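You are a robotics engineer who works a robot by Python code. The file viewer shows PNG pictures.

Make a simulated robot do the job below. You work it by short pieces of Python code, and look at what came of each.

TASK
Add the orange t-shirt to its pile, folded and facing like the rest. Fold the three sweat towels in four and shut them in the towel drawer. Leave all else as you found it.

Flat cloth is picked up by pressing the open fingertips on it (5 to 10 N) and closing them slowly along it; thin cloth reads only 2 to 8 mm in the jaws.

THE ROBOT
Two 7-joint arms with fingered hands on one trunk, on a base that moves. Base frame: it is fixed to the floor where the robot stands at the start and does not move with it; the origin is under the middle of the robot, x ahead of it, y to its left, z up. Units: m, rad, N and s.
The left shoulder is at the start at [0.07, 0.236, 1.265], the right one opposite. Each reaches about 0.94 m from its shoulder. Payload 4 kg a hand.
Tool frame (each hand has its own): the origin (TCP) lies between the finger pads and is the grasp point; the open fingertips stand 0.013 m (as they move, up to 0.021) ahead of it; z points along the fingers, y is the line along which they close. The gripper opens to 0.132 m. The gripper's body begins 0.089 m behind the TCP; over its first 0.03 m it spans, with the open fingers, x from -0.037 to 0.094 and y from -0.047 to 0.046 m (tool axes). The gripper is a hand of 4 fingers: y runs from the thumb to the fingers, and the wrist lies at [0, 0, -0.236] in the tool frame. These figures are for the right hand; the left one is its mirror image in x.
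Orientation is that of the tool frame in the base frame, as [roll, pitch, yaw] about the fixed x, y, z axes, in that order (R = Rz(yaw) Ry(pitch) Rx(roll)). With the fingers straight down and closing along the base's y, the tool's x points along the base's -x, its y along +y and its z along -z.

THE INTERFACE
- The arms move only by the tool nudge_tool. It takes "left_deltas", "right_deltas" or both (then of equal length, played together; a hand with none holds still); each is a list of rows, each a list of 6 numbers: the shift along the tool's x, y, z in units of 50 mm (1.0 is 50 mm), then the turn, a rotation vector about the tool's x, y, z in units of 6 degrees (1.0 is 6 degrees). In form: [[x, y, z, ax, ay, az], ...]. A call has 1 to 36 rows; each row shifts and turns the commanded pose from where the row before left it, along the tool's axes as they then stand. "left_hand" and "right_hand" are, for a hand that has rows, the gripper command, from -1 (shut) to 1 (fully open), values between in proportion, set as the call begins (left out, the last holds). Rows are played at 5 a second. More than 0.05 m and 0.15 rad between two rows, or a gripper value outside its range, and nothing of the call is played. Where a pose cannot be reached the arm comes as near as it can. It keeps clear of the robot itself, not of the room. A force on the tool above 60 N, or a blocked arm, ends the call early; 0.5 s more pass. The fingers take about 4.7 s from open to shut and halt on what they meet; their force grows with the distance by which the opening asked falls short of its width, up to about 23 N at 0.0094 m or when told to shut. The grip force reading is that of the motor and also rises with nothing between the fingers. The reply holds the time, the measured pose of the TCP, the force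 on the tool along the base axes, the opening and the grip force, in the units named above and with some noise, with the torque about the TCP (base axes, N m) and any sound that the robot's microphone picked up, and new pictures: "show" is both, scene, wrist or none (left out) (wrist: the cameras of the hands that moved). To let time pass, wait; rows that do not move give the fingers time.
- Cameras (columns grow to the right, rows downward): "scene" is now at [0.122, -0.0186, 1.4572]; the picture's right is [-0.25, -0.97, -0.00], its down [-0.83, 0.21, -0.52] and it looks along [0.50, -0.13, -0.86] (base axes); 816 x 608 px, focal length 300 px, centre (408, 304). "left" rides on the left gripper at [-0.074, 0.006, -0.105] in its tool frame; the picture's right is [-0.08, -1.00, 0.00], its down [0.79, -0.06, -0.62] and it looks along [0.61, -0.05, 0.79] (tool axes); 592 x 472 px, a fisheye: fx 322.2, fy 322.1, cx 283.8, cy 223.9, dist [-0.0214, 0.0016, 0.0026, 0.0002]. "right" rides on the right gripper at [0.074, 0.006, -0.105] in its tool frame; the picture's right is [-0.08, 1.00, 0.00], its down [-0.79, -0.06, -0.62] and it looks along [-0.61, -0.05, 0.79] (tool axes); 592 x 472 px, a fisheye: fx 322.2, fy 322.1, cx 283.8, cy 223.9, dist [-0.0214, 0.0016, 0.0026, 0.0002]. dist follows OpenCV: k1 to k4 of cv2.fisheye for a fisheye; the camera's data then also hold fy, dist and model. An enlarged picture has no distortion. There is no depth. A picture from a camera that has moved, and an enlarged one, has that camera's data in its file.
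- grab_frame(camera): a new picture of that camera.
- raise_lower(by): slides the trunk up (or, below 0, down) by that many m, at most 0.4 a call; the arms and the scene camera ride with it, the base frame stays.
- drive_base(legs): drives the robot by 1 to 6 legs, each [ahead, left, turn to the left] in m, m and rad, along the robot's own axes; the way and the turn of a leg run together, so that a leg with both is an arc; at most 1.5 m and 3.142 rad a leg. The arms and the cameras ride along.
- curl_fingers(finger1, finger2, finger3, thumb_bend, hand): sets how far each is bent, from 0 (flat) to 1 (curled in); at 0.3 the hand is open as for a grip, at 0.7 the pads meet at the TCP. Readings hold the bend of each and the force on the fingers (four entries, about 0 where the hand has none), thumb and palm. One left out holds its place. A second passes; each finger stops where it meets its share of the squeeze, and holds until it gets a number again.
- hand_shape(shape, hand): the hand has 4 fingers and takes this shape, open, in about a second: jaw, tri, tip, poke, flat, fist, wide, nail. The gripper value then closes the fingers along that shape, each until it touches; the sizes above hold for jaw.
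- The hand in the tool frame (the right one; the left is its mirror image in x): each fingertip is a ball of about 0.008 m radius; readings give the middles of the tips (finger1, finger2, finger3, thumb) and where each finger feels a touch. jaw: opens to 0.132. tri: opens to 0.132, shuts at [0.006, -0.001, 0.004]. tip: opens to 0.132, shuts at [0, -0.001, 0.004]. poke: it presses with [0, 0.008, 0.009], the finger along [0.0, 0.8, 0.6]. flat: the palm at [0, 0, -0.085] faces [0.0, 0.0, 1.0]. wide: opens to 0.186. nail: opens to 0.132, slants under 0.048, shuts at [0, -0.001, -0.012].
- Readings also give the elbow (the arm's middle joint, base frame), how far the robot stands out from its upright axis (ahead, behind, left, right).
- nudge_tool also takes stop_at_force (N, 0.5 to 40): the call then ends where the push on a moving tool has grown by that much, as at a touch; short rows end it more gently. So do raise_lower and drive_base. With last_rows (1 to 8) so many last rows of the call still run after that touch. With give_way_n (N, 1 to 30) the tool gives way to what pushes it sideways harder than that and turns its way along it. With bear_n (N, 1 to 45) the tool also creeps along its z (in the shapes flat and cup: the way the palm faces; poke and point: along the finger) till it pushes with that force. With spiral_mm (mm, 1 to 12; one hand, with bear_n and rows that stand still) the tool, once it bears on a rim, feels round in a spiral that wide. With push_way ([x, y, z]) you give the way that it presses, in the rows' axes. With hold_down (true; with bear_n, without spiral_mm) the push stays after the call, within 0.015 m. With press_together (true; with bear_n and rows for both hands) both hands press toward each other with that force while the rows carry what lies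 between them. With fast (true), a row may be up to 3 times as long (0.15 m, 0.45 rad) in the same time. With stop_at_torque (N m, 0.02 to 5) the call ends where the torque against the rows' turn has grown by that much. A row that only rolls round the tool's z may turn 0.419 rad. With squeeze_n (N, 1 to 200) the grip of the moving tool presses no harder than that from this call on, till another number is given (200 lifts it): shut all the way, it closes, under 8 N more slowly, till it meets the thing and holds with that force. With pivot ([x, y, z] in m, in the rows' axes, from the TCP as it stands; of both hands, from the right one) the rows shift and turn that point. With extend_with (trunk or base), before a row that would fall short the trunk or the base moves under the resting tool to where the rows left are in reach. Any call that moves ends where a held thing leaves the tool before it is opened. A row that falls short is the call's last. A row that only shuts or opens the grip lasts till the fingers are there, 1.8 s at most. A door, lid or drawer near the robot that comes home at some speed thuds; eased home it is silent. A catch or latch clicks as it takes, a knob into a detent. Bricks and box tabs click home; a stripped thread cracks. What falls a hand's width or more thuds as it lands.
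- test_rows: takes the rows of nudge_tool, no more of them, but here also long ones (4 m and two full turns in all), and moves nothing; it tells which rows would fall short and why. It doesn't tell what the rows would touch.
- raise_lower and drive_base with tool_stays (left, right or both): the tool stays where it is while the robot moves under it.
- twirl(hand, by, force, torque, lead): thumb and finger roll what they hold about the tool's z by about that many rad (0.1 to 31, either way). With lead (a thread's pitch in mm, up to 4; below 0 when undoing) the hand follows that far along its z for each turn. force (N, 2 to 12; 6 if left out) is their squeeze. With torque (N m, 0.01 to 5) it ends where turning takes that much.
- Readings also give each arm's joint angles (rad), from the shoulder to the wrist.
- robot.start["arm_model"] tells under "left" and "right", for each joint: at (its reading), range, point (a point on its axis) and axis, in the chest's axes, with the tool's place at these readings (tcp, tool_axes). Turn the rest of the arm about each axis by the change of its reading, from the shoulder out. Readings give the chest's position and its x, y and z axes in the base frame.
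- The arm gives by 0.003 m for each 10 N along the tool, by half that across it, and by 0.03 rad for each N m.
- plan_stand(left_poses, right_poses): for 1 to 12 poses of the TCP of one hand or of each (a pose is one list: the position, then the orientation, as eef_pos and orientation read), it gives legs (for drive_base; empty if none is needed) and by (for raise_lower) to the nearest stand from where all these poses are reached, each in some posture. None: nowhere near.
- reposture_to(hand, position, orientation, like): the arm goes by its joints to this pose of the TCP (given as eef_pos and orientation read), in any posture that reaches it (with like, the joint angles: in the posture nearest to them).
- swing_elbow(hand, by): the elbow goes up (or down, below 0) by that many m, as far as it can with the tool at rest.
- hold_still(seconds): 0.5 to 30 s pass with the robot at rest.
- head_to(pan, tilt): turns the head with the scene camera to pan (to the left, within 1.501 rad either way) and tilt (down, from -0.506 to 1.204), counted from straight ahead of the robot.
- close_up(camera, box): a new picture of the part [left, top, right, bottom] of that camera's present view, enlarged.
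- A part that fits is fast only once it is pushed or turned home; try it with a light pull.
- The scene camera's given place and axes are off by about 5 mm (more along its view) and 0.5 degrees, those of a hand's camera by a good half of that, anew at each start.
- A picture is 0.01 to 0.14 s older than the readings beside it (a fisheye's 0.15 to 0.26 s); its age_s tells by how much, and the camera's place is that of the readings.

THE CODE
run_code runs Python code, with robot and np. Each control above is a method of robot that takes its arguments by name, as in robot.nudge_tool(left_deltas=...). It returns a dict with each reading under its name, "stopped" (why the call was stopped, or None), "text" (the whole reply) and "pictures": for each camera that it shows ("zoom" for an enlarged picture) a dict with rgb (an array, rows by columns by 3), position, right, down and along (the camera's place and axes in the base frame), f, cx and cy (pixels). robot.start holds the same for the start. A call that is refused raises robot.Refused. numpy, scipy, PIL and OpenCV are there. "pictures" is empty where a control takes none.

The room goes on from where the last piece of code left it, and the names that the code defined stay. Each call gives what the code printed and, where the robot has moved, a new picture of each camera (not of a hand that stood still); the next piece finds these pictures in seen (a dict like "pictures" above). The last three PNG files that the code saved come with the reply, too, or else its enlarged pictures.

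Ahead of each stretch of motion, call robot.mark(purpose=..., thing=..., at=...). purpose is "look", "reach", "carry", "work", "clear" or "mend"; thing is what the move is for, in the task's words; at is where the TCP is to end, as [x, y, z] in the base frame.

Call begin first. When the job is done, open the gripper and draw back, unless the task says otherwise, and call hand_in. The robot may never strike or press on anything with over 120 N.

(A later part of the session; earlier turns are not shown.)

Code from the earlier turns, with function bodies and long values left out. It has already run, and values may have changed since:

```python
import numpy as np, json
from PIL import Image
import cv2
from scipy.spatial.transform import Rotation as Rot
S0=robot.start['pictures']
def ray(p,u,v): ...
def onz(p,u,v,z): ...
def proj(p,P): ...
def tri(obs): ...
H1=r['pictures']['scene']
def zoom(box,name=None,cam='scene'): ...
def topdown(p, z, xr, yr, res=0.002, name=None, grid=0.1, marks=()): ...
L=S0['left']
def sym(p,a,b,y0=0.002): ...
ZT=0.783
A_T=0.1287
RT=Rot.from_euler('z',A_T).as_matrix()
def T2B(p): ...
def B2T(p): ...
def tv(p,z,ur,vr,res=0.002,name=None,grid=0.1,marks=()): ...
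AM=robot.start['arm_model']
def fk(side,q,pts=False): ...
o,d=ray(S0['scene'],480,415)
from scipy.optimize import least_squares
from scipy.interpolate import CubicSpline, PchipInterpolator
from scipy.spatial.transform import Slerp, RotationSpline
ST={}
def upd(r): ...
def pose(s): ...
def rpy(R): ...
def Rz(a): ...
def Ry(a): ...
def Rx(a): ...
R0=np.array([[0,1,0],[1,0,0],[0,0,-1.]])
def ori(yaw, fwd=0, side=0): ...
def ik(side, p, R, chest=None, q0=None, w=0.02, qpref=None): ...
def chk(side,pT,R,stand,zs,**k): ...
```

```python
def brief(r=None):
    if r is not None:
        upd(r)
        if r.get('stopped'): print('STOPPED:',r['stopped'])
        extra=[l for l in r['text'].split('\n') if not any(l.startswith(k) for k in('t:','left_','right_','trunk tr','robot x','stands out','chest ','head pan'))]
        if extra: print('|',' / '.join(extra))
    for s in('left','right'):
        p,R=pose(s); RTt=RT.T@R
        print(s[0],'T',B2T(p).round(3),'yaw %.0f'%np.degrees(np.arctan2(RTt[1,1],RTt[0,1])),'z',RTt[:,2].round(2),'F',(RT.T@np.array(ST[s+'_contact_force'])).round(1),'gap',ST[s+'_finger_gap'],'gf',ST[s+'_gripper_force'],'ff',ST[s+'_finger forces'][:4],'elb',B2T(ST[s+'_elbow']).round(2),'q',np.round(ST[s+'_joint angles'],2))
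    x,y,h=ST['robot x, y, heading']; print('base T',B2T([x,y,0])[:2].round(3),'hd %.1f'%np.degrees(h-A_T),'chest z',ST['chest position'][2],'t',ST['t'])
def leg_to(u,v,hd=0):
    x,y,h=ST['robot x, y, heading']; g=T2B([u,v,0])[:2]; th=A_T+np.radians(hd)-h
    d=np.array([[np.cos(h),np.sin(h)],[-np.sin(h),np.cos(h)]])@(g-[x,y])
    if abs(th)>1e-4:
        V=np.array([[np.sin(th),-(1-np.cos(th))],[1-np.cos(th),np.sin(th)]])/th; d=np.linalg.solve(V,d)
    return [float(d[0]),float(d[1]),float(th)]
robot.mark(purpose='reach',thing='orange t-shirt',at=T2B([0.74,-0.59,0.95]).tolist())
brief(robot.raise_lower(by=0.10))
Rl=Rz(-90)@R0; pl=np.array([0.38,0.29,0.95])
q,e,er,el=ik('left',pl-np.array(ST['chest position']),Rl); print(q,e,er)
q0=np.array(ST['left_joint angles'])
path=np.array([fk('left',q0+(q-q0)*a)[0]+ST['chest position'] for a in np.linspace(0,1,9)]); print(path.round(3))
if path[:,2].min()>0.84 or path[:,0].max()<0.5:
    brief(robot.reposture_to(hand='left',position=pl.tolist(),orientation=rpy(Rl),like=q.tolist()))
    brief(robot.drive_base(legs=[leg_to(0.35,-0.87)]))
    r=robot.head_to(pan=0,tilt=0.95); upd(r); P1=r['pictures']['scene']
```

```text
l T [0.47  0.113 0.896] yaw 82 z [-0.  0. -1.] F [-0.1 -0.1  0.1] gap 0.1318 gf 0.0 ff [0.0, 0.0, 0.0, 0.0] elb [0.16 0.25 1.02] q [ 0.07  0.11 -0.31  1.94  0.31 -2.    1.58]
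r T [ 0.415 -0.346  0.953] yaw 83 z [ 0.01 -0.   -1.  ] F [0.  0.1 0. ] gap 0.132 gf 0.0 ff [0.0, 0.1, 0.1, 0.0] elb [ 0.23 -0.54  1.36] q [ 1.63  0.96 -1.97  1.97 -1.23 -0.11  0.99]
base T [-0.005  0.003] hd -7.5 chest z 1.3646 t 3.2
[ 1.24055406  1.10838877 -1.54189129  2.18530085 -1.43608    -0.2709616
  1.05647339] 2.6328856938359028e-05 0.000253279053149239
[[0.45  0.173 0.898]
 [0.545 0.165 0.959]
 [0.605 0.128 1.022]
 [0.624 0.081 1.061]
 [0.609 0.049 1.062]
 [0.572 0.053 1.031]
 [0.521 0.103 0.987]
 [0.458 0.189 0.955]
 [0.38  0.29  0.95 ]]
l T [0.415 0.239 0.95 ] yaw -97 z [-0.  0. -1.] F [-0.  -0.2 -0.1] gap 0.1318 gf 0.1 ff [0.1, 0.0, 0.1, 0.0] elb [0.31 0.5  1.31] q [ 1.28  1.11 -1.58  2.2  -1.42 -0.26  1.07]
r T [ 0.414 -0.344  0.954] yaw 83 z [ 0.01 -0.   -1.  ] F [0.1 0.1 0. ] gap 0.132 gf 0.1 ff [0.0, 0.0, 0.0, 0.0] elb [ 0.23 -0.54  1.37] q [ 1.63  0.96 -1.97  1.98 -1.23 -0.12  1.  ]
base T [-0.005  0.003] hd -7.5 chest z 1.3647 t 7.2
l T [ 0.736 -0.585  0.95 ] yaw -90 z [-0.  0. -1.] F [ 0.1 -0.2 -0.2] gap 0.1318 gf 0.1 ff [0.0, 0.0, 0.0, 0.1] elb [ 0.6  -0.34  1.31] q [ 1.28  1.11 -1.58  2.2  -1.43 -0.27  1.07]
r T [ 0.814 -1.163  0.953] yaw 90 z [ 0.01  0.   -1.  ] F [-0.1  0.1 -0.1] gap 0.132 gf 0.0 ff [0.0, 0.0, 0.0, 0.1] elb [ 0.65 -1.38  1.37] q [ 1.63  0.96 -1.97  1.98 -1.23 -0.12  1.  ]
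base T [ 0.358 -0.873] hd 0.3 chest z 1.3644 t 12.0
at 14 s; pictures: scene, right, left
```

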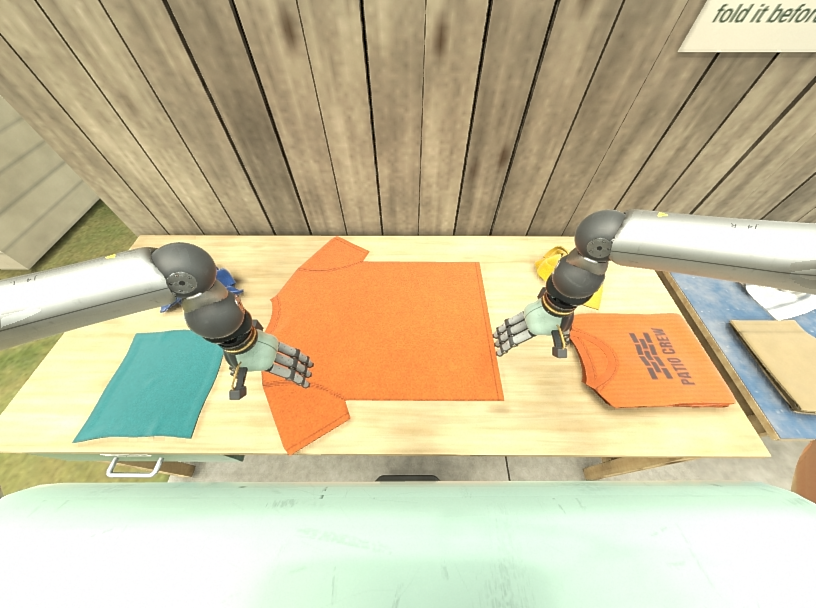

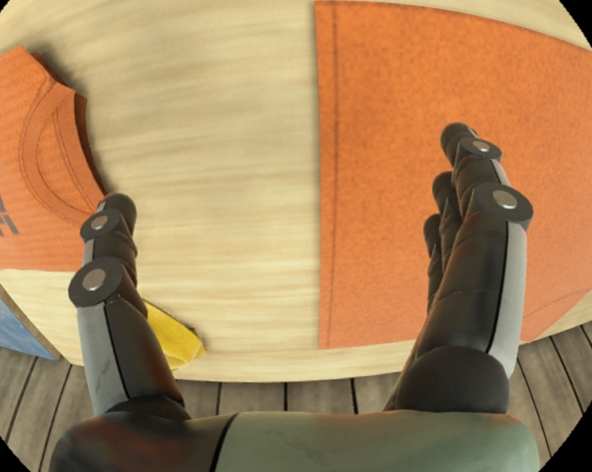

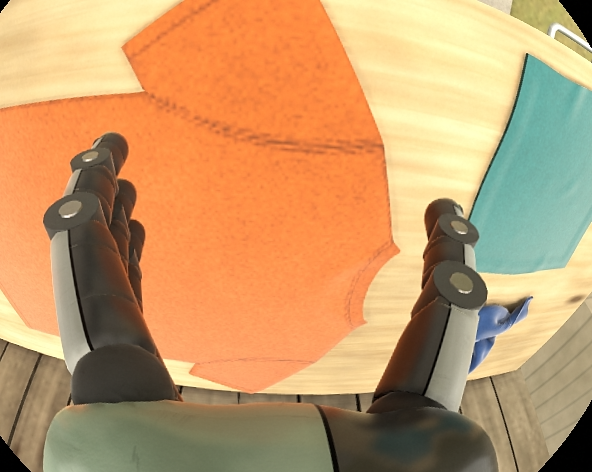

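```python
W1=dict(seen)
def triT(obs):
    X,e=tri(obs); return B2T(X).round(4),np.round(e,4)
print('hem near',triT([(P1,503,400.5),(W1['right'],314,1)]))
print('hem far',triT([(P1,479,262.5),(W1['right'],318,349),(S0['scene'],545.5,106.5)]))
print('cuff in',triT([(P1,350,418),(W1['left'],122,47)]))
print('collar',triT([(P1,272,299),(W1['left'],367,323),(S0['scene'],411,163)]))
Zp=zoom([560,285,750,425],'z1.png')
Zsh=zoom([230,220,540,465],'z2.png')
tv([P1,Zsh,Zp],0.785,(0.55,1.42),(-1.8,0.0),0.0014,'t1.png');
```

```text
hem near (array([ 0.7343, -1.1262,  0.772 ]), array([0.0042, 0.0042]))
hem far (array([ 1.2262, -1.1298,  0.7805]), array([0.0046, 0.0081, 0.0061]))
cuff in (array([ 0.6888, -0.7275,  0.7843]), array([0.0004, 0.0004]))
collar (array([ 1.0676, -0.4256,  0.7742]), array([0.002 , 0.0021, 0.0002]))
at 14 s; pictures: z1.png, z2.png, t1.png
```

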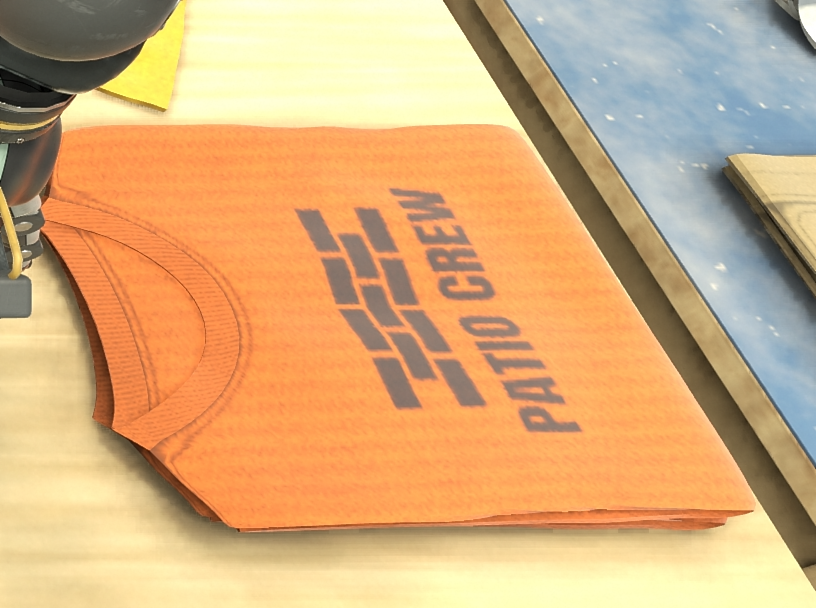

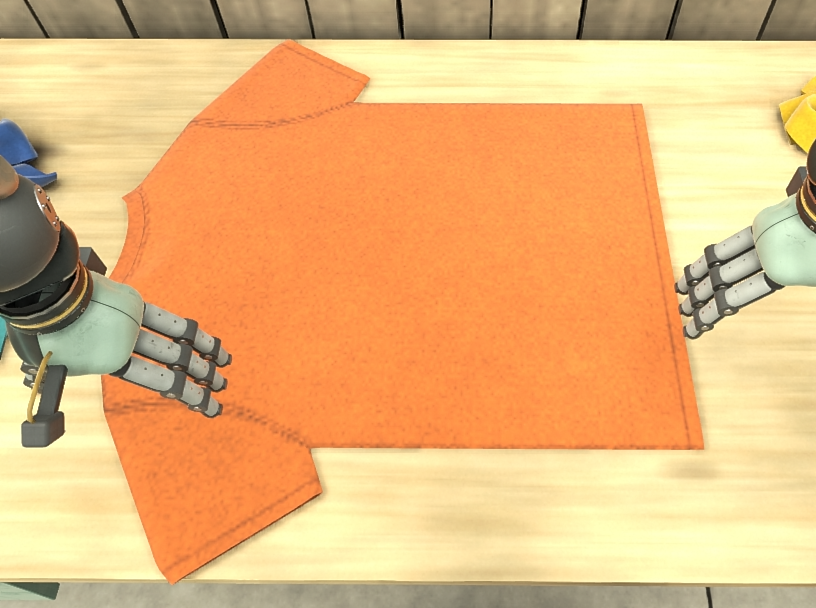

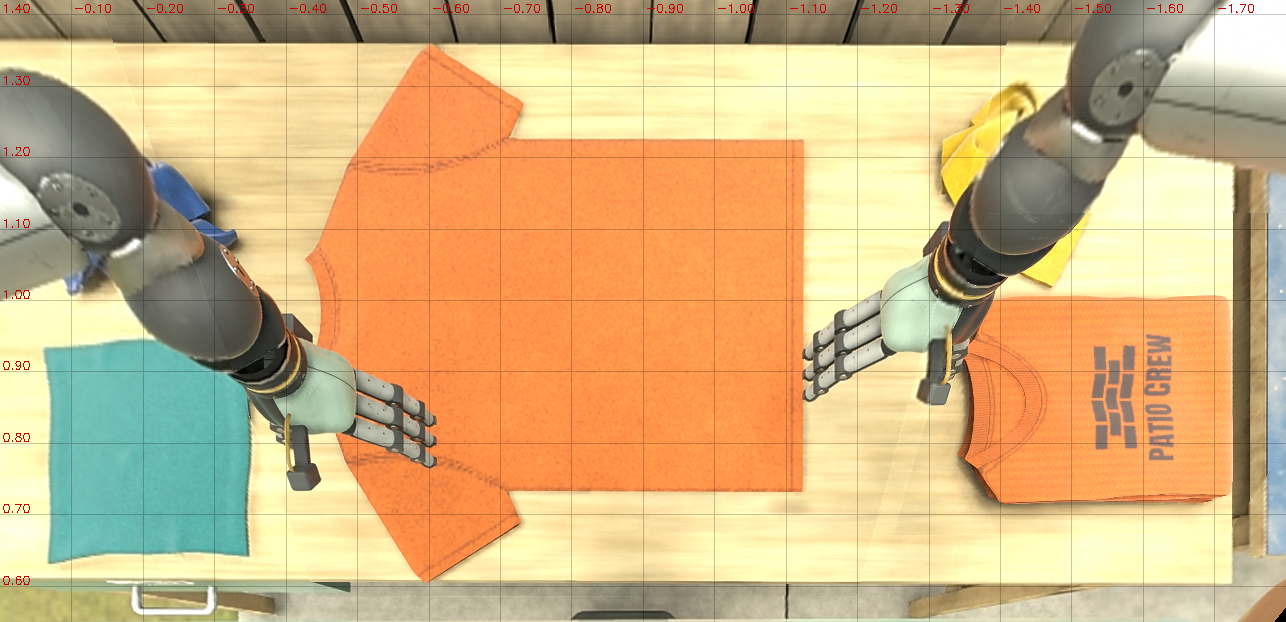

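```python
def gv(gap): return float(np.clip(2*gap/0.132-1,-1,1))
def to_rows(p0,R0_,poses):
    rows=[];p,R=p0,R0_
    for p1,R1 in poses:
        rows.append(np.r_[R.T@(p1-p)/0.05,Rot.from_matrix(R.T@R1).as_rotvec()/np.radians(6)].tolist()); p,R=p1,R1
    return rows
def ease(n,a=0.25,b=0.25):
    t=(np.arange(200*n)+.5)/(200*n); w=np.minimum(1,np.minimum(t/a if a else 9,(1-t)/b if b else 9)); w=0.12+0.88*w
    s=np.cumsum(w);s/=s[-1]; return s[199::200]
def plan(vias,speed=0.18,wspeed=0.6,n=None,a=0.25,b=0.25,start=None):
    # vias: {side:[(pT,R or None),...]} same count for both hands
    K={}
    for s,vs in vias.items():
        p,R=pose(s) if start is None else start[s]; Ps=[p];Rs=[R]
        for pT,Rv in vs: Ps.append(T2B(pT)); Rs.append(Rs[-1] if Rv is None else Rv)
        K[s]=(np.array(Ps),Rot.from_matrix(np.array(Rs)))
    d=np.max([np.maximum(np.linalg.norm(np.diff(P,axis=0),axis=1)/speed,(Rr[:-1].inv()*Rr[1:]).magnitude()/wspeed) for P,Rr in K.values()],axis=0)
    d=np.maximum(d,1e-3); t=np.r_[0,np.cumsum(d)]
    N=n or max(2,int(np.ceil(t[-1]*5/(1-0.44*(a+b)))))
    while True:
        ts=np.minimum(ease(N,a,b)*t[-1],t[-1]); out={}
        for s,(P,Rr) in K.items():
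            pp=PchipInterpolator(t,P)(ts); rr=Slerp(t,Rr)(ts).as_matrix()
            out[s]=list(zip(pp,rr))
        rows={s:to_rows(K[s][0][0],K[s][1][0].as_matrix(),out[s]) for s in out}
        mx=max(max(np.linalg.norm(r[:3])*0.05/0.049,np.linalg.norm(r[3:])*np.radians(6)/0.147) for s in rows for r in rows[s])
        if mx<=1: return rows,out
        N+=1
def play(rows,grip=None,show='none',quiet=False,**kw):
    N=len(next(iter(rows.values()))); k=int(np.ceil(N/36)); cuts=np.linspace(0,N,k+1).round().astype(int)
    for i in range(k):
        a={s+'_deltas':rows[s][cuts[i]:cuts[i+1]] for s in rows}
        if grip and i==0: a.update({s+'_hand':gv(g) for s,g in grip.items()})
        if show!='none' and i==k-1: a['show']=show
        r=robot.nudge_tool(**a,**kw); upd(r)
        if r.get('stopped'): break
    if not quiet or r.get('stopped'): brief(r)
    return r
def test(rows):
    N=len(next(iter(rows.values())))
    if N>36: print('test: first 36 of',N)
    r=robot.test_rows(**{s+'_deltas':rows[s][:36] for s in rows}); print('TEST',N,'rows:',r['text']); return r
def go(left=None,right=None,grip=None,speed=0.18,wspeed=0.6,n=None,a=0.25,b=0.25,dry=False,**kw):
    v={s:x for s,x in(('left',left),('right',right)) if x is not None}
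    rows,_=plan(v,speed,wspeed,n,a,b)
    if dry: return test(rows)
    return play(rows,grip,**kw)
def mark(pur,thing,pT): robot.mark(purpose=pur,thing=thing,at=[float(x) for x in T2B(pT)])
GL=[0.652,-0.618];GR=[0.758,-1.075]
mark('reach','orange t-shirt',GL+[0.80])
go(left=[(GL+[0.82],ori(-90))],right=[(GR+[0.82],ori(90))],dry=True)
r=go(left=[(GL+[0.82],ori(-90))],right=[(GR+[0.82],ori(90))],grip={'left':0.056,'right':0.056},n=13)
print(ST['left_fingertips'],ST['right_fingertips'])
```

```text
TEST 6 rows: every row is in reach
left fingertips at the last pose, as now bent (base frame): [[0.713, -0.606, 0.815], [0.735, -0.603, 0.815], [0.758, -0.6, 0.815], [0.716, -0.454, 0.816]]
right fingertips at the last pose, as now bent (base frame): [[0.857, -0.899, 0.816], [0.879, -0.896, 0.816], [0.902, -0.893, 0.816], [0.899, -1.044, 0.817]]
| left joints allow a turn about the tool's z of: [4.189, -1.92] / right joints allow a turn about the tool's z of: [1.92, -4.189]
l T [ 0.652 -0.618  0.82 ] yaw -90 z [-0.  0. -1.] F [ 0.1 -0.2  0.1] gap 0.055 gf 0.0 ff [0.1, 0.0, 0.0, 0.0] elb [ 0.6  -0.36  1.25] q [ 1.06  1.   -1.87  2.15 -1.06 -0.61  1.02]
r T [ 0.757 -1.076  0.821] yaw 90 z [ 0.  0. -1.] F [0.  0.  0.2] gap 0.0559 gf 0.2 ff [0.0, 0.1, 0.0, 0.1] elb [ 0.7  -1.31  1.28] q [ 1.33  0.71 -2.05  1.89 -1.   -0.37  1.12]
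base T [ 0.358 -0.872] hd 0.3 chest z 1.3639 t 17.3
[[-0.0235, 0.0361, 0.0047], [-0.0001, 0.0363, 0.0046], [0.023, 0.0361, 0.0053], [0.0001, -0.037, 0.0042]] [[0.0228, 0.0371, 0.0044], [-0.0006, 0.0357, 0.0047], [-0.0237, 0.0365, 0.0044], [0.0001, -0.038, 0.004]]
at 17 s; pictures: scene, right, left
```

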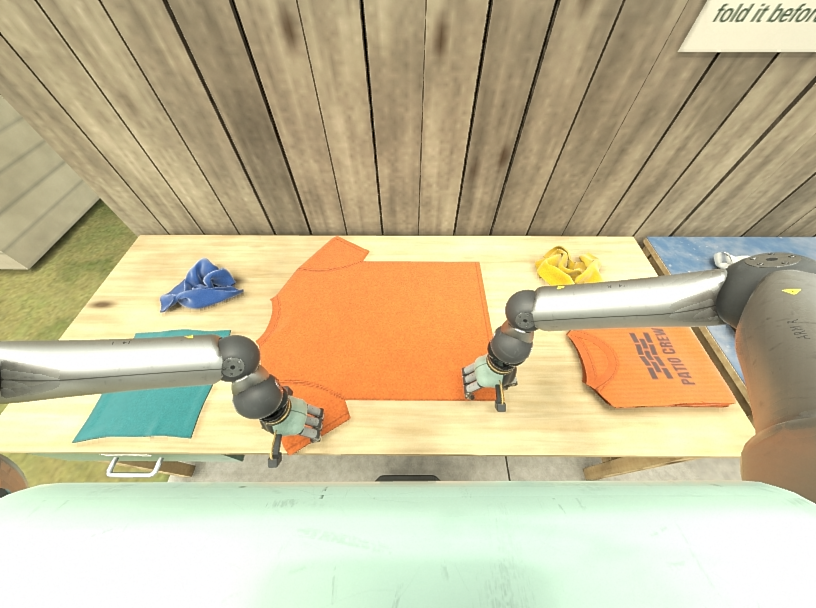

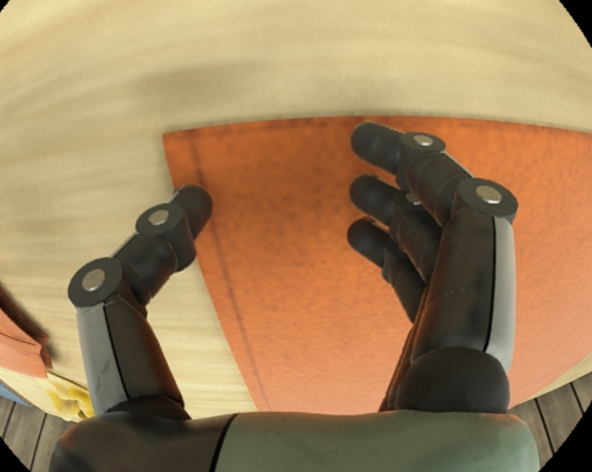

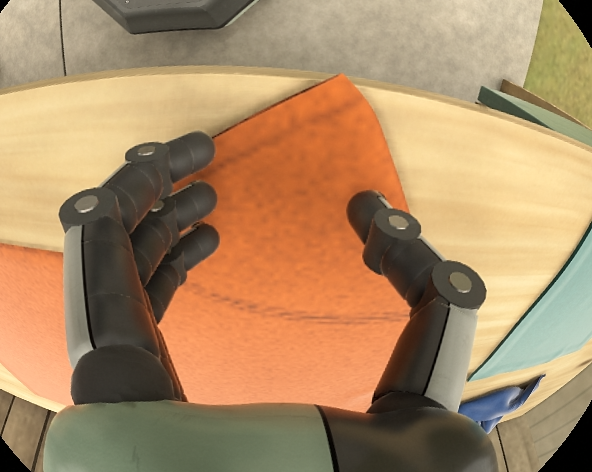

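```python
def tipsT(s):
    p,R=pose(s); return [B2T(p+R@np.array(t)) for t in ST[s+'_fingertips']]
def wv(s,pic=None,z=0.782,half=0.12,name=None,res=0.0005):
    c=B2T(pose(s)[0]); return tv(pic or seen[s],z,(c[0]-half,c[0]+half*1.3),(c[1]-half*1.2,c[1]+half*1.2),res,name or s+'_td.png',grid=0.05,marks=tipsT(s))
wv('left');wv('right');
print('hem corner',triT([(W1['right'],314,1),(seen['right'],163,134)]))
print('cuff',triT([(P1,289,454.5),(seen['left'],343,73)]))
```

```text
hem corner (array([ 0.7315, -1.1304,  0.7898]), array([0., 0.]))
cuff (array([ 0.603 , -0.5975,  0.794 ]), array([0.0017, 0.0017]))
at 17 s; pictures: left_td.png, right_td.png
```

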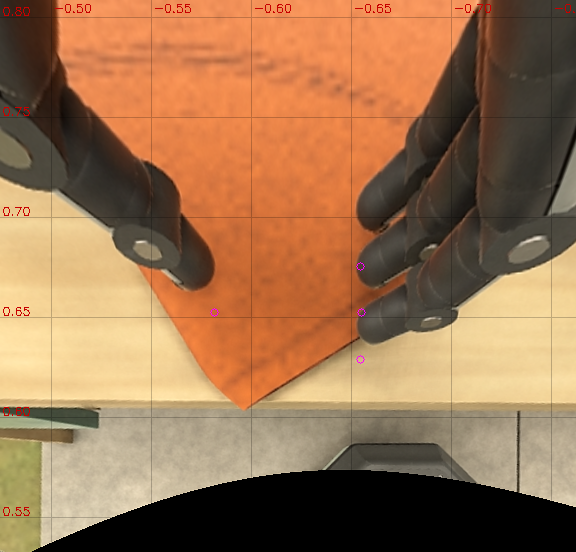

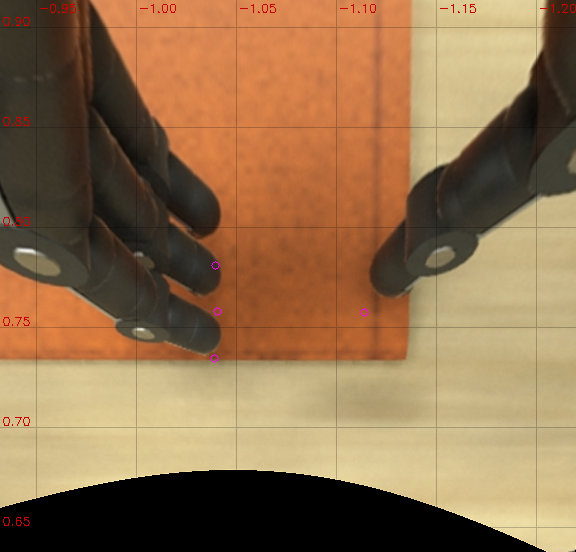

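```python
def lin(side,dT,n):
    R=pose(side)[1]; d=R.T@T2B(dT)/n/0.05; return [list(d)+[0,0,0] for _ in range(n)]
r=play({'left':lin('left',[0.005,0.0,-0.012],5),'right':lin('right',[0.0,-0.005,-0.012],5)},bear_n=7)
print(ST['left_fingertips'],ST['right_fingertips'])
```

```text
| left joints allow a turn about the tool's z of: [4.014, -2.094] / right joints allow a turn about the tool's z of: [2.094, -4.189]
l T [ 0.657 -0.619  0.797] yaw -90 z [-0.  0. -1.] F [0.1 0.1 0.1] gap 0.055 gf 0.0 ff [0.0, 0.0, 0.1, 0.0] elb [ 0.61 -0.37  1.24] q [ 1.02  0.98 -1.87  2.07 -1.   -0.62  0.96]
r T [ 0.757 -1.08   0.799] yaw 90 z [ 0.01  0.01 -1.  ] F [-0.6  0.7  3.9] gap 0.0561 gf 0.1 ff [0.1, 0.0, 0.1, 0.0] elb [ 0.7  -1.31  1.27] q [ 1.29  0.7  -2.06  1.84 -0.95 -0.38  1.06]
base T [ 0.358 -0.872] hd 0.3 chest z 1.3639 t 18.7
[[-0.0235, 0.0361, 0.0047], [-0.0001, 0.0363, 0.0046], [0.023, 0.0361, 0.0053], [0.0001, -0.037, 0.0042]] [[0.0228, 0.0371, 0.0044], [-0.0006, 0.0357, 0.0047], [-0.0237, 0.0365, 0.0044], [0.0001, -0.038, 0.004]]
at 19 s; pictures: scene, right, left
```

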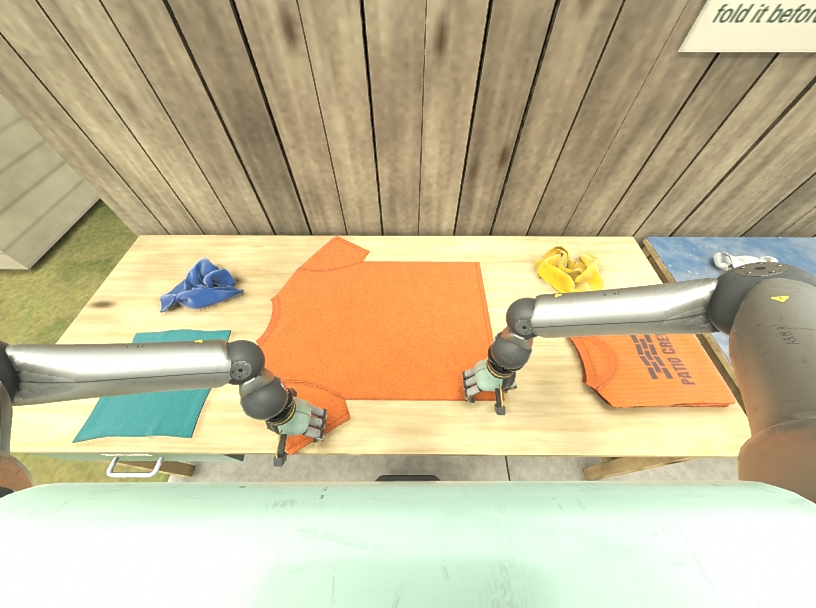

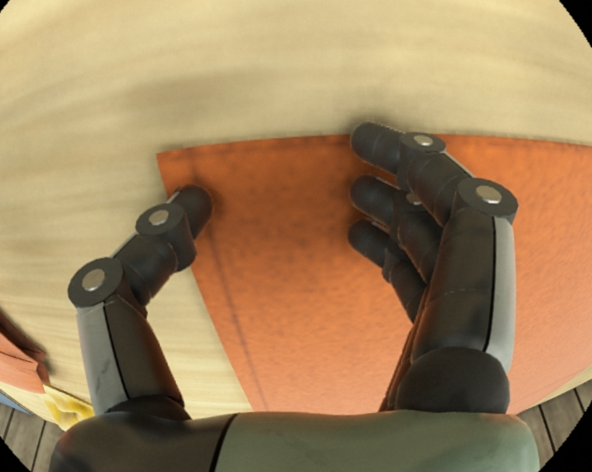

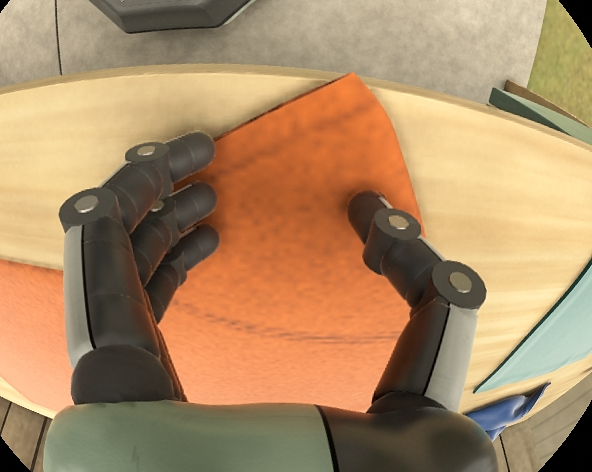

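```python
Z6=[0.]*6
r=play({'left':[Z6]*4,'right':[Z6]*4},bear_n=7)
r=play({'left':lin('left',[0,-0.016,0],10)+[Z6]*2,'right':lin('right',[0,0.02,0],10)+[Z6]*2},grip={'left':0,'right':0},bear_n=7)
print(ST['left_fingertips'],ST['right_fingertips'])
```

```text
| left joints allow a turn about the tool's z of: [4.014, -2.094] / right joints allow a turn about the tool's z of: [2.094, -4.189]
l T [ 0.657 -0.619  0.794] yaw -90 z [ 0. -0. -1.] F [ 0.1 -0.1  7. ] gap 0.0554 gf 0.0 ff [0.0, 0.0, 0.1, 0.0] elb [ 0.61 -0.37  1.24] q [ 1.01  0.98 -1.87  2.06 -0.98 -0.62  0.94]
r T [ 0.757 -1.08   0.799] yaw 90 z [ 0.    0.01 -1.  ] F [-0.8  0.1  8. ] gap 0.0557 gf 0.0 ff [0.1, 0.0, 0.0, 0.0] elb [ 0.7  -1.31  1.27] q [ 1.29  0.7  -2.06  1.84 -0.95 -0.38  1.06]
base T [ 0.357 -0.872] hd 0.3 chest z 1.3639 t 19.9
| left joints allow a turn about the tool's z of: [4.189, -2.094] / right joints allow a turn about the tool's z of: [2.094, -4.363]
l T [ 0.658 -0.636  0.795] yaw -90 z [ 0.01 -0.   -1.  ] F [ 0.7 -2.   9.1] gap 0.0 gf 3.3 ff [0.0, 0.0, 0.0, 0.0] elb [ 0.62 -0.38  1.23] q [ 1.01  0.93 -1.86  2.07 -1.01 -0.64  1.  ]
r T [ 0.758 -1.059  0.8  ] yaw 90 z [ 0.  0. -1.] F [-0.   2.3  8.9] gap 0.0 gf 3.6 ff [0.0, 0.0, 0.0, 0.1] elb [ 0.7  -1.3   1.27] q [ 1.28  0.65 -2.04  1.83 -0.98 -0.39  1.11]
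base T [ 0.358 -0.872] hd 0.3 chest z 1.3639 t 22.8
[[-0.0226, 0.0009, 0.005], [0.0002, 0.0078, 0.006], [0.0234, 0.0056, 0.0059], [-0.0003, -0.0141, 0.0045]] [[0.0229, 0.002, 0.0053], [-0.0004, 0.0109, 0.0056], [-0.0231, 0.0084, 0.0063], [0.0005, -0.0128, 0.0039]]
at 23 s; pictures: scene, right, left
```

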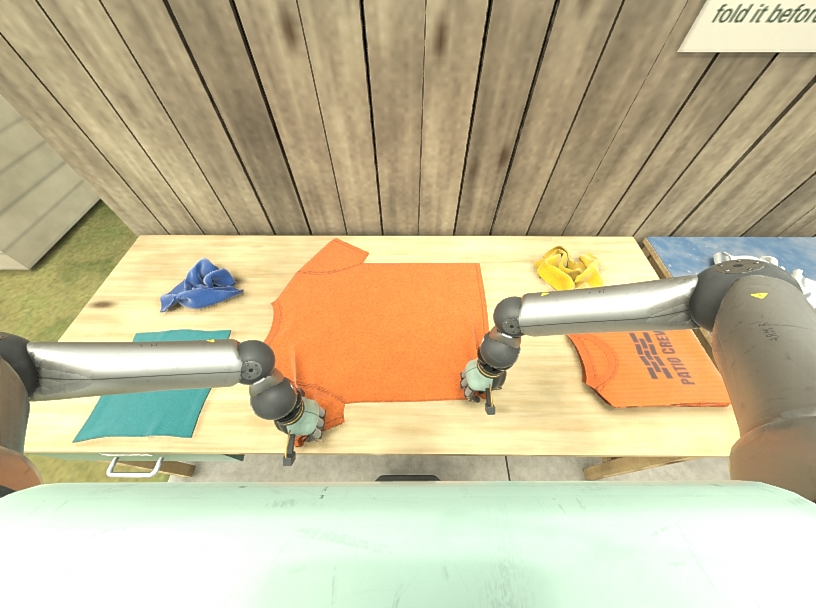

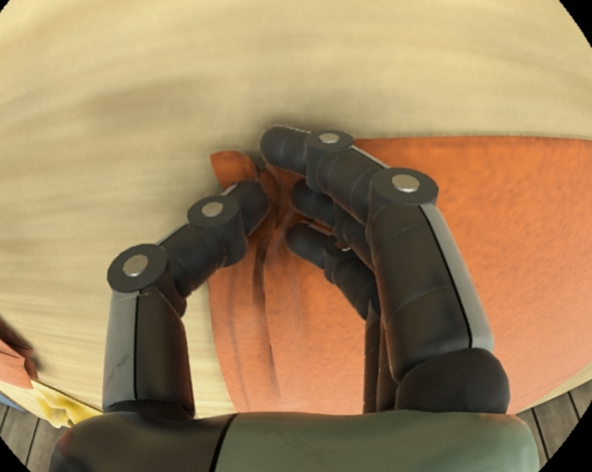

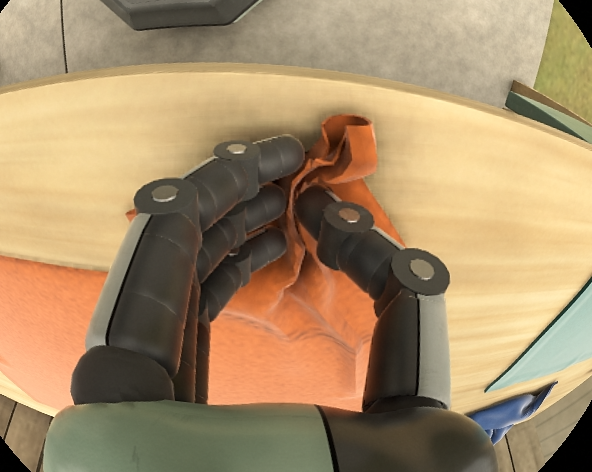

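```python
ZT=0.783
def look(box,ur,vr,z=0.785,res=0.001,name='t1.png',zname=None,grid=0.05,marks=()):
    r=robot.grab_frame(camera='scene'); p=r['pictures']['scene']
    if box is None:
        c=proj(p,np.array([T2B([u,v,z]) for u in ur for v in vr])); box=[max(0,c[:,0].min()),max(0,c[:,1].min()),min(816,c[:,0].max()),min(608,c[:,1].max())]
    Z=zoom([int(b) for b in box],zname); tv([p,Z],z,ur,vr,res,name,grid,marks); return p,Z
look(None,(0.55,1.42),(-1.25,-0.3));
```

```text
at 26 s; pictures: t1.png
```

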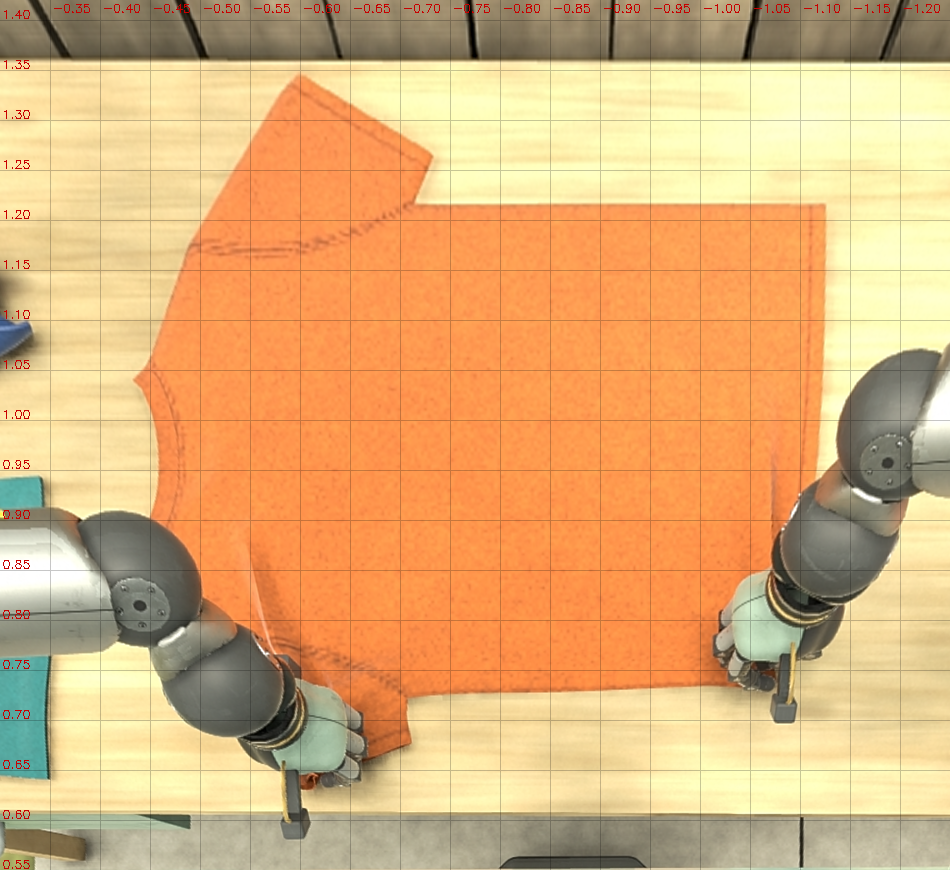

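```python
def arc(p0,p1,h,Rs=None,k=8,z0=None):
    p0=np.array(p0,float);p1=np.array(p1,float);out=[]
    for i in range(1,k+1):
        th=np.pi*i/k; f=(1-np.cos(th))/2
        p=p0+(p1-p0)*f; p[2]+=h*(0.65*np.sin(th)+0.35*(1-abs(1-2*f)))
        out.append((p,None if Rs is None else Rs(f)))
    return out
def cur(s): return B2T(pose(s)[0])
EL=[0.997,-0.632,0.806];ER=[0.917,-1.061,0.810]
aL=arc(cur('left'),EL,0.14);aR=arc(cur('right'),ER,0.062)
mark('work','orange t-shirt',EL)
rows,_=plan({'left':aL,'right':aR},speed=0.13)
t_=test(rows)
if 'every row is in reach' in t_['text']:
    r=play(rows)
    look(None,(0.55,1.42),(-1.25,-0.3));
```

```text
TEST 23 rows: every row is in reach
left fingertips at the last pose, as now bent (base frame): [[1.045, -0.496, 0.799], [1.07, -0.505, 0.795], [1.092, -0.495, 0.797], [1.067, -0.486, 0.798]]
right fingertips at the last pose, as now bent (base frame): [[1.024, -0.951, 0.806], [1.044, -0.924, 0.801], [1.068, -0.932, 0.803], [1.046, -0.944, 0.804]]
| left joints allow a turn about the tool's z of: [3.84, -6.283] / right joints allow a turn about the tool's z of: [2.443, -4.189]
l T [ 0.997 -0.632  0.802] yaw -90 z [ 0.  0. -1.] F [-0.3 -0.4  1.5] gap 0.0 gf 23.2 ff [0.1, 0.0, 0.0, 0.1] elb [ 0.75 -0.57  1.25] q [ 1.28  0.28 -1.99  0.7  -1.03  0.18  0.53]
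r T [ 0.916 -1.063  0.807] yaw 90 z [ 0.    0.01 -1.  ] F [-0.4 -0.   3.2] gap 0.0 gf 23.4 ff [0.0, 0.1, 0.0, 0.1] elb [ 0.74 -1.23  1.27] q [ 1.33  0.44 -1.99  1.26 -1.   -0.06  0.85]
base T [ 0.357 -0.872] hd 0.3 chest z 1.3642 t 30.6
at 31 s; pictures: scene, right, left, t1.png
```

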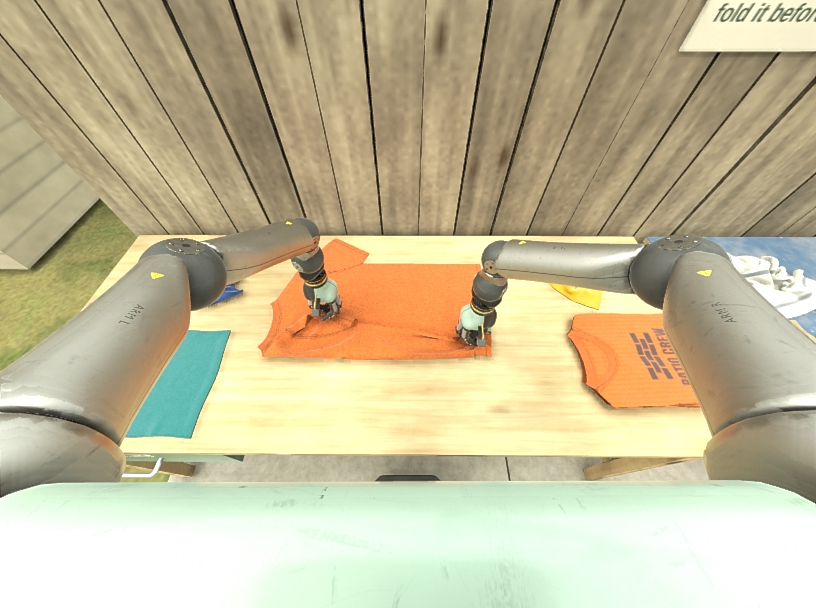

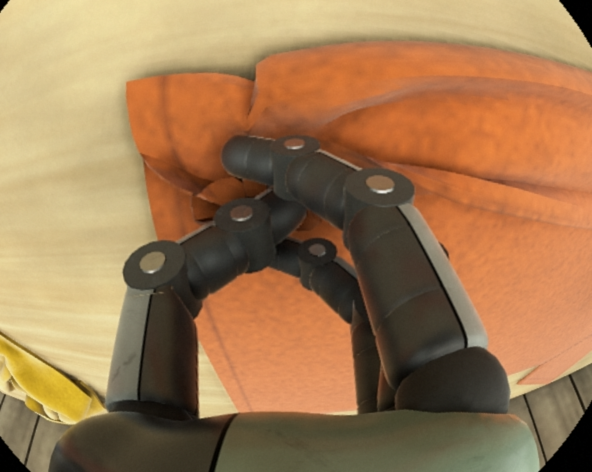

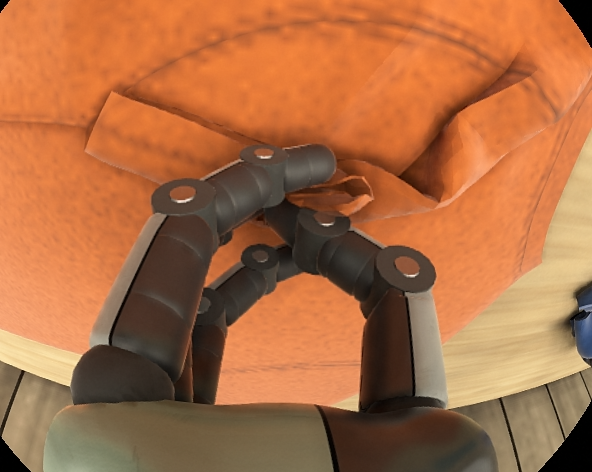

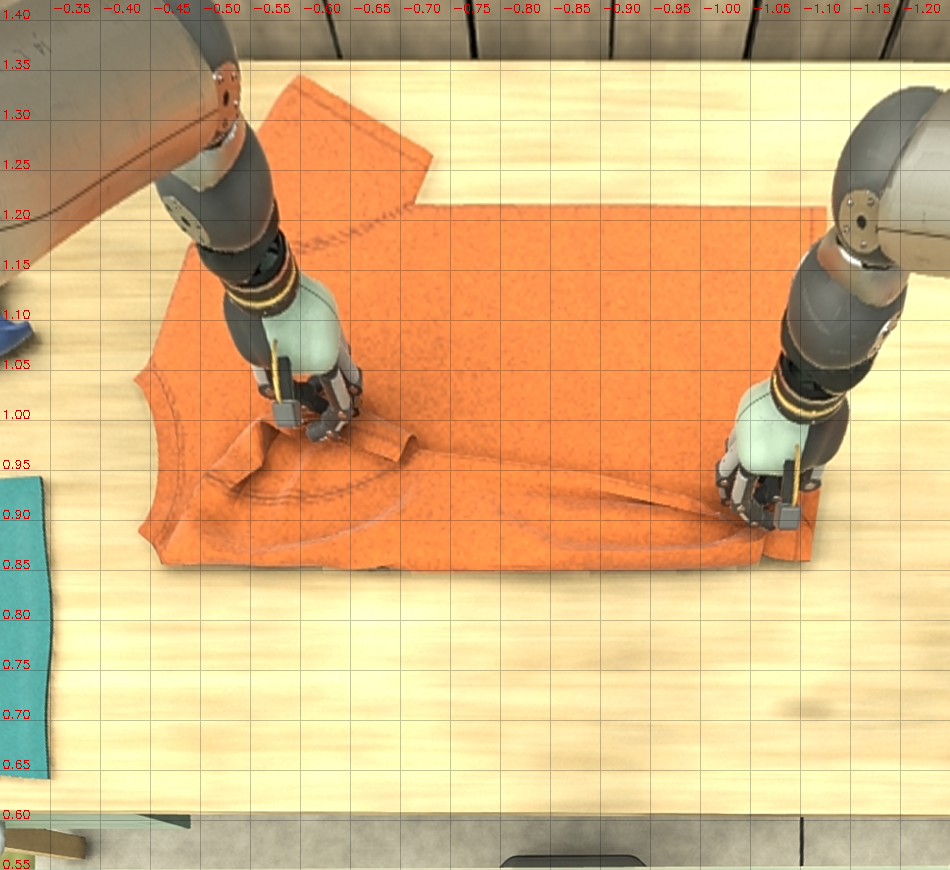

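```python
vL,vR=-0.632,-1.061
pl=[([0.955,vL,0.89],None),([0.86,vL,0.94],None),([0.765,vL,0.905],None),([0.745,vL,0.88],None),([0.82,vL,0.915],None),([0.90,vL,0.875],None),([0.950,vL,0.811],None)]
pr=[([0.895,vR,0.845],None),([0.85,vR,0.865],None),([0.795,vR,0.845],None),([0.782,vR,0.828],None),([0.815,vR,0.846],None),([0.85,vR,0.834],None),([0.871,vR,0.815],None)]
mark('mend','orange t-shirt',pl[-1][0])
r=go(left=pl,right=pr,speed=0.15)
look(None,(0.55,1.42),(-1.25,-0.3));
```

```text
| left joints allow a turn about the tool's z of: [4.014, -2.793] / right joints allow a turn about the tool's z of: [2.269, -4.189]
l T [ 0.949 -0.631  0.81 ] yaw -90 z [ 0. -0. -1.] F [ 0.  -0.5  0.1] gap 0.0 gf 22.5 ff [0.0, 0.1, 0.0, 0.0] elb [ 0.73 -0.51  1.27] q [ 1.29  0.47 -1.9   1.09 -1.05 -0.02  0.65]
r T [ 0.871 -1.061  0.815] yaw 90 z [-0. -0. -1.] F [-0.5  0.2  0.9] gap 0.0 gf 23.3 ff [0.0, 0.0, 0.0, 0.0] elb [ 0.73 -1.26  1.28] q [ 1.33  0.53 -1.97  1.48 -1.03 -0.16  0.95]
base T [ 0.358 -0.872] hd 0.3 chest z 1.3638 t 36.9
at 38 s; pictures: scene, right, left, t1.png
```

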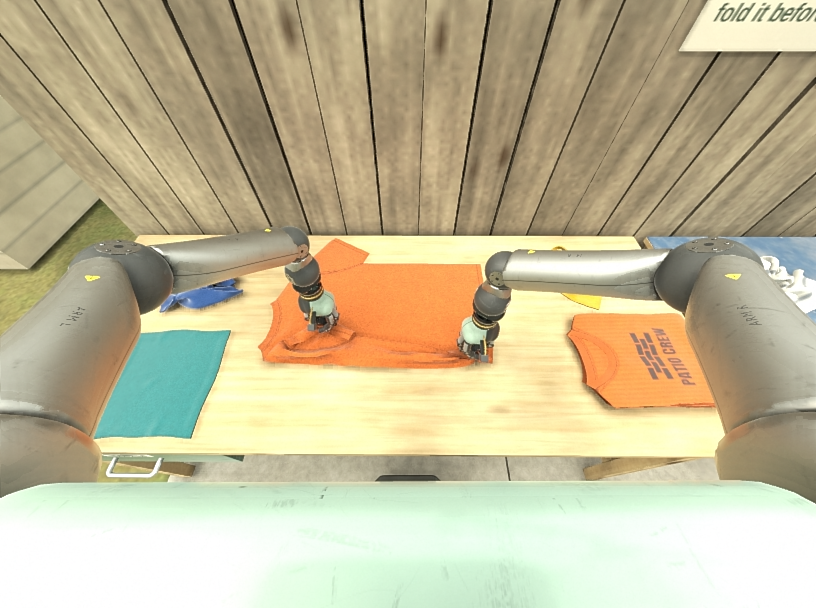

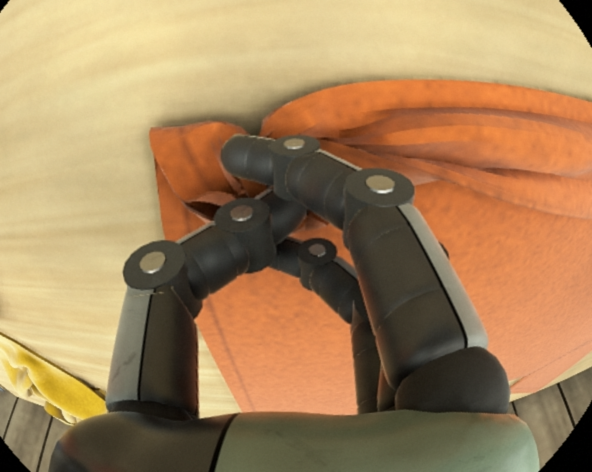

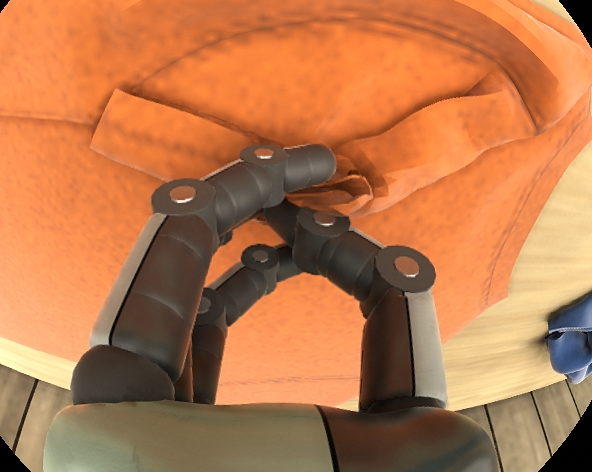

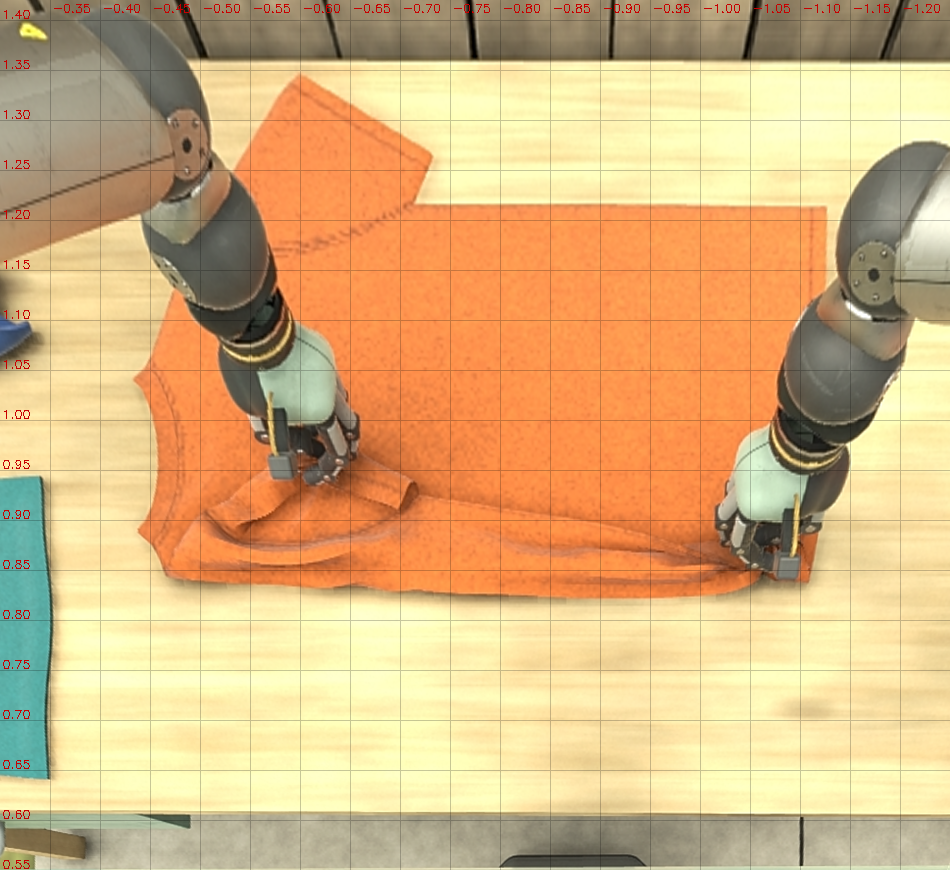

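```python
mark('clear','orange t-shirt',[0.95,-0.62,0.89])
r=play({'left':lin('left',[0.006,0.006,0.002],8),'right':lin('right',[0.004,-0.012,0.002],8)},grip={'left':0.05,'right':0.05})
r=go(left=[([0.957,-0.625,0.85],None),([0.96,-0.62,0.89],None)],right=[([0.878,-1.073,0.85],None),([0.90,-1.075,0.89],None)],speed=0.12)
look(None,(0.55,1.42),(-1.25,-0.3));
```

```text
| left joints allow a turn about the tool's z of: [4.014, -2.793] / right joints allow a turn about the tool's z of: [2.269, -4.189]
l T [ 0.955 -0.626  0.812] yaw -90 z [ 0.  0. -1.] F [ 0.1 -0.4 -0.3] gap 0.0499 gf 0.0 ff [0.0, 0.1, 0.0, 0.0] elb [ 0.73 -0.51  1.27] q [ 1.3   0.47 -1.9   1.06 -1.05 -0.    0.63]
r T [ 0.876 -1.073  0.816] yaw 90 z [-0. -0. -1.] F [-0.5  0.2  0. ] gap 0.0495 gf 0.0 ff [0.0, 0.0, 0.0, 0.0] elb [ 0.73 -1.26  1.28] q [ 1.35  0.55 -1.99  1.47 -1.02 -0.14  0.93]
base T [ 0.358 -0.872] hd 0.3 chest z 1.3647 t 40.5
| left joints allow a turn about the tool's z of: [4.014, -2.443] / right joints allow a turn about the tool's z of: [2.094, -4.189]
l T [ 0.96  -0.619  0.89 ] yaw -90 z [-0.  0. -1.] F [ 0.  -0.5 -0.5] gap 0.0502 gf 0.0 ff [0.0, 0.0, 0.1, 0.1] elb [ 0.73 -0.48  1.31] q [ 1.44  0.55 -1.87  1.22 -1.18  0.01  0.69]
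r T [ 0.899 -1.075  0.89 ] yaw 90 z [-0. -0. -1.] F [-0.5 -0.   0.1] gap 0.0495 gf 0.1 ff [0.0, 0.0, 0.0, 0.0] elb [ 0.73 -1.27  1.32] q [ 1.47  0.58 -1.93  1.53 -1.15 -0.08  0.96]
base T [ 0.358 -0.872] hd 0.3 chest z 1.3654 t 42.7
at 43 s; pictures: scene, right, left, t1.png
```

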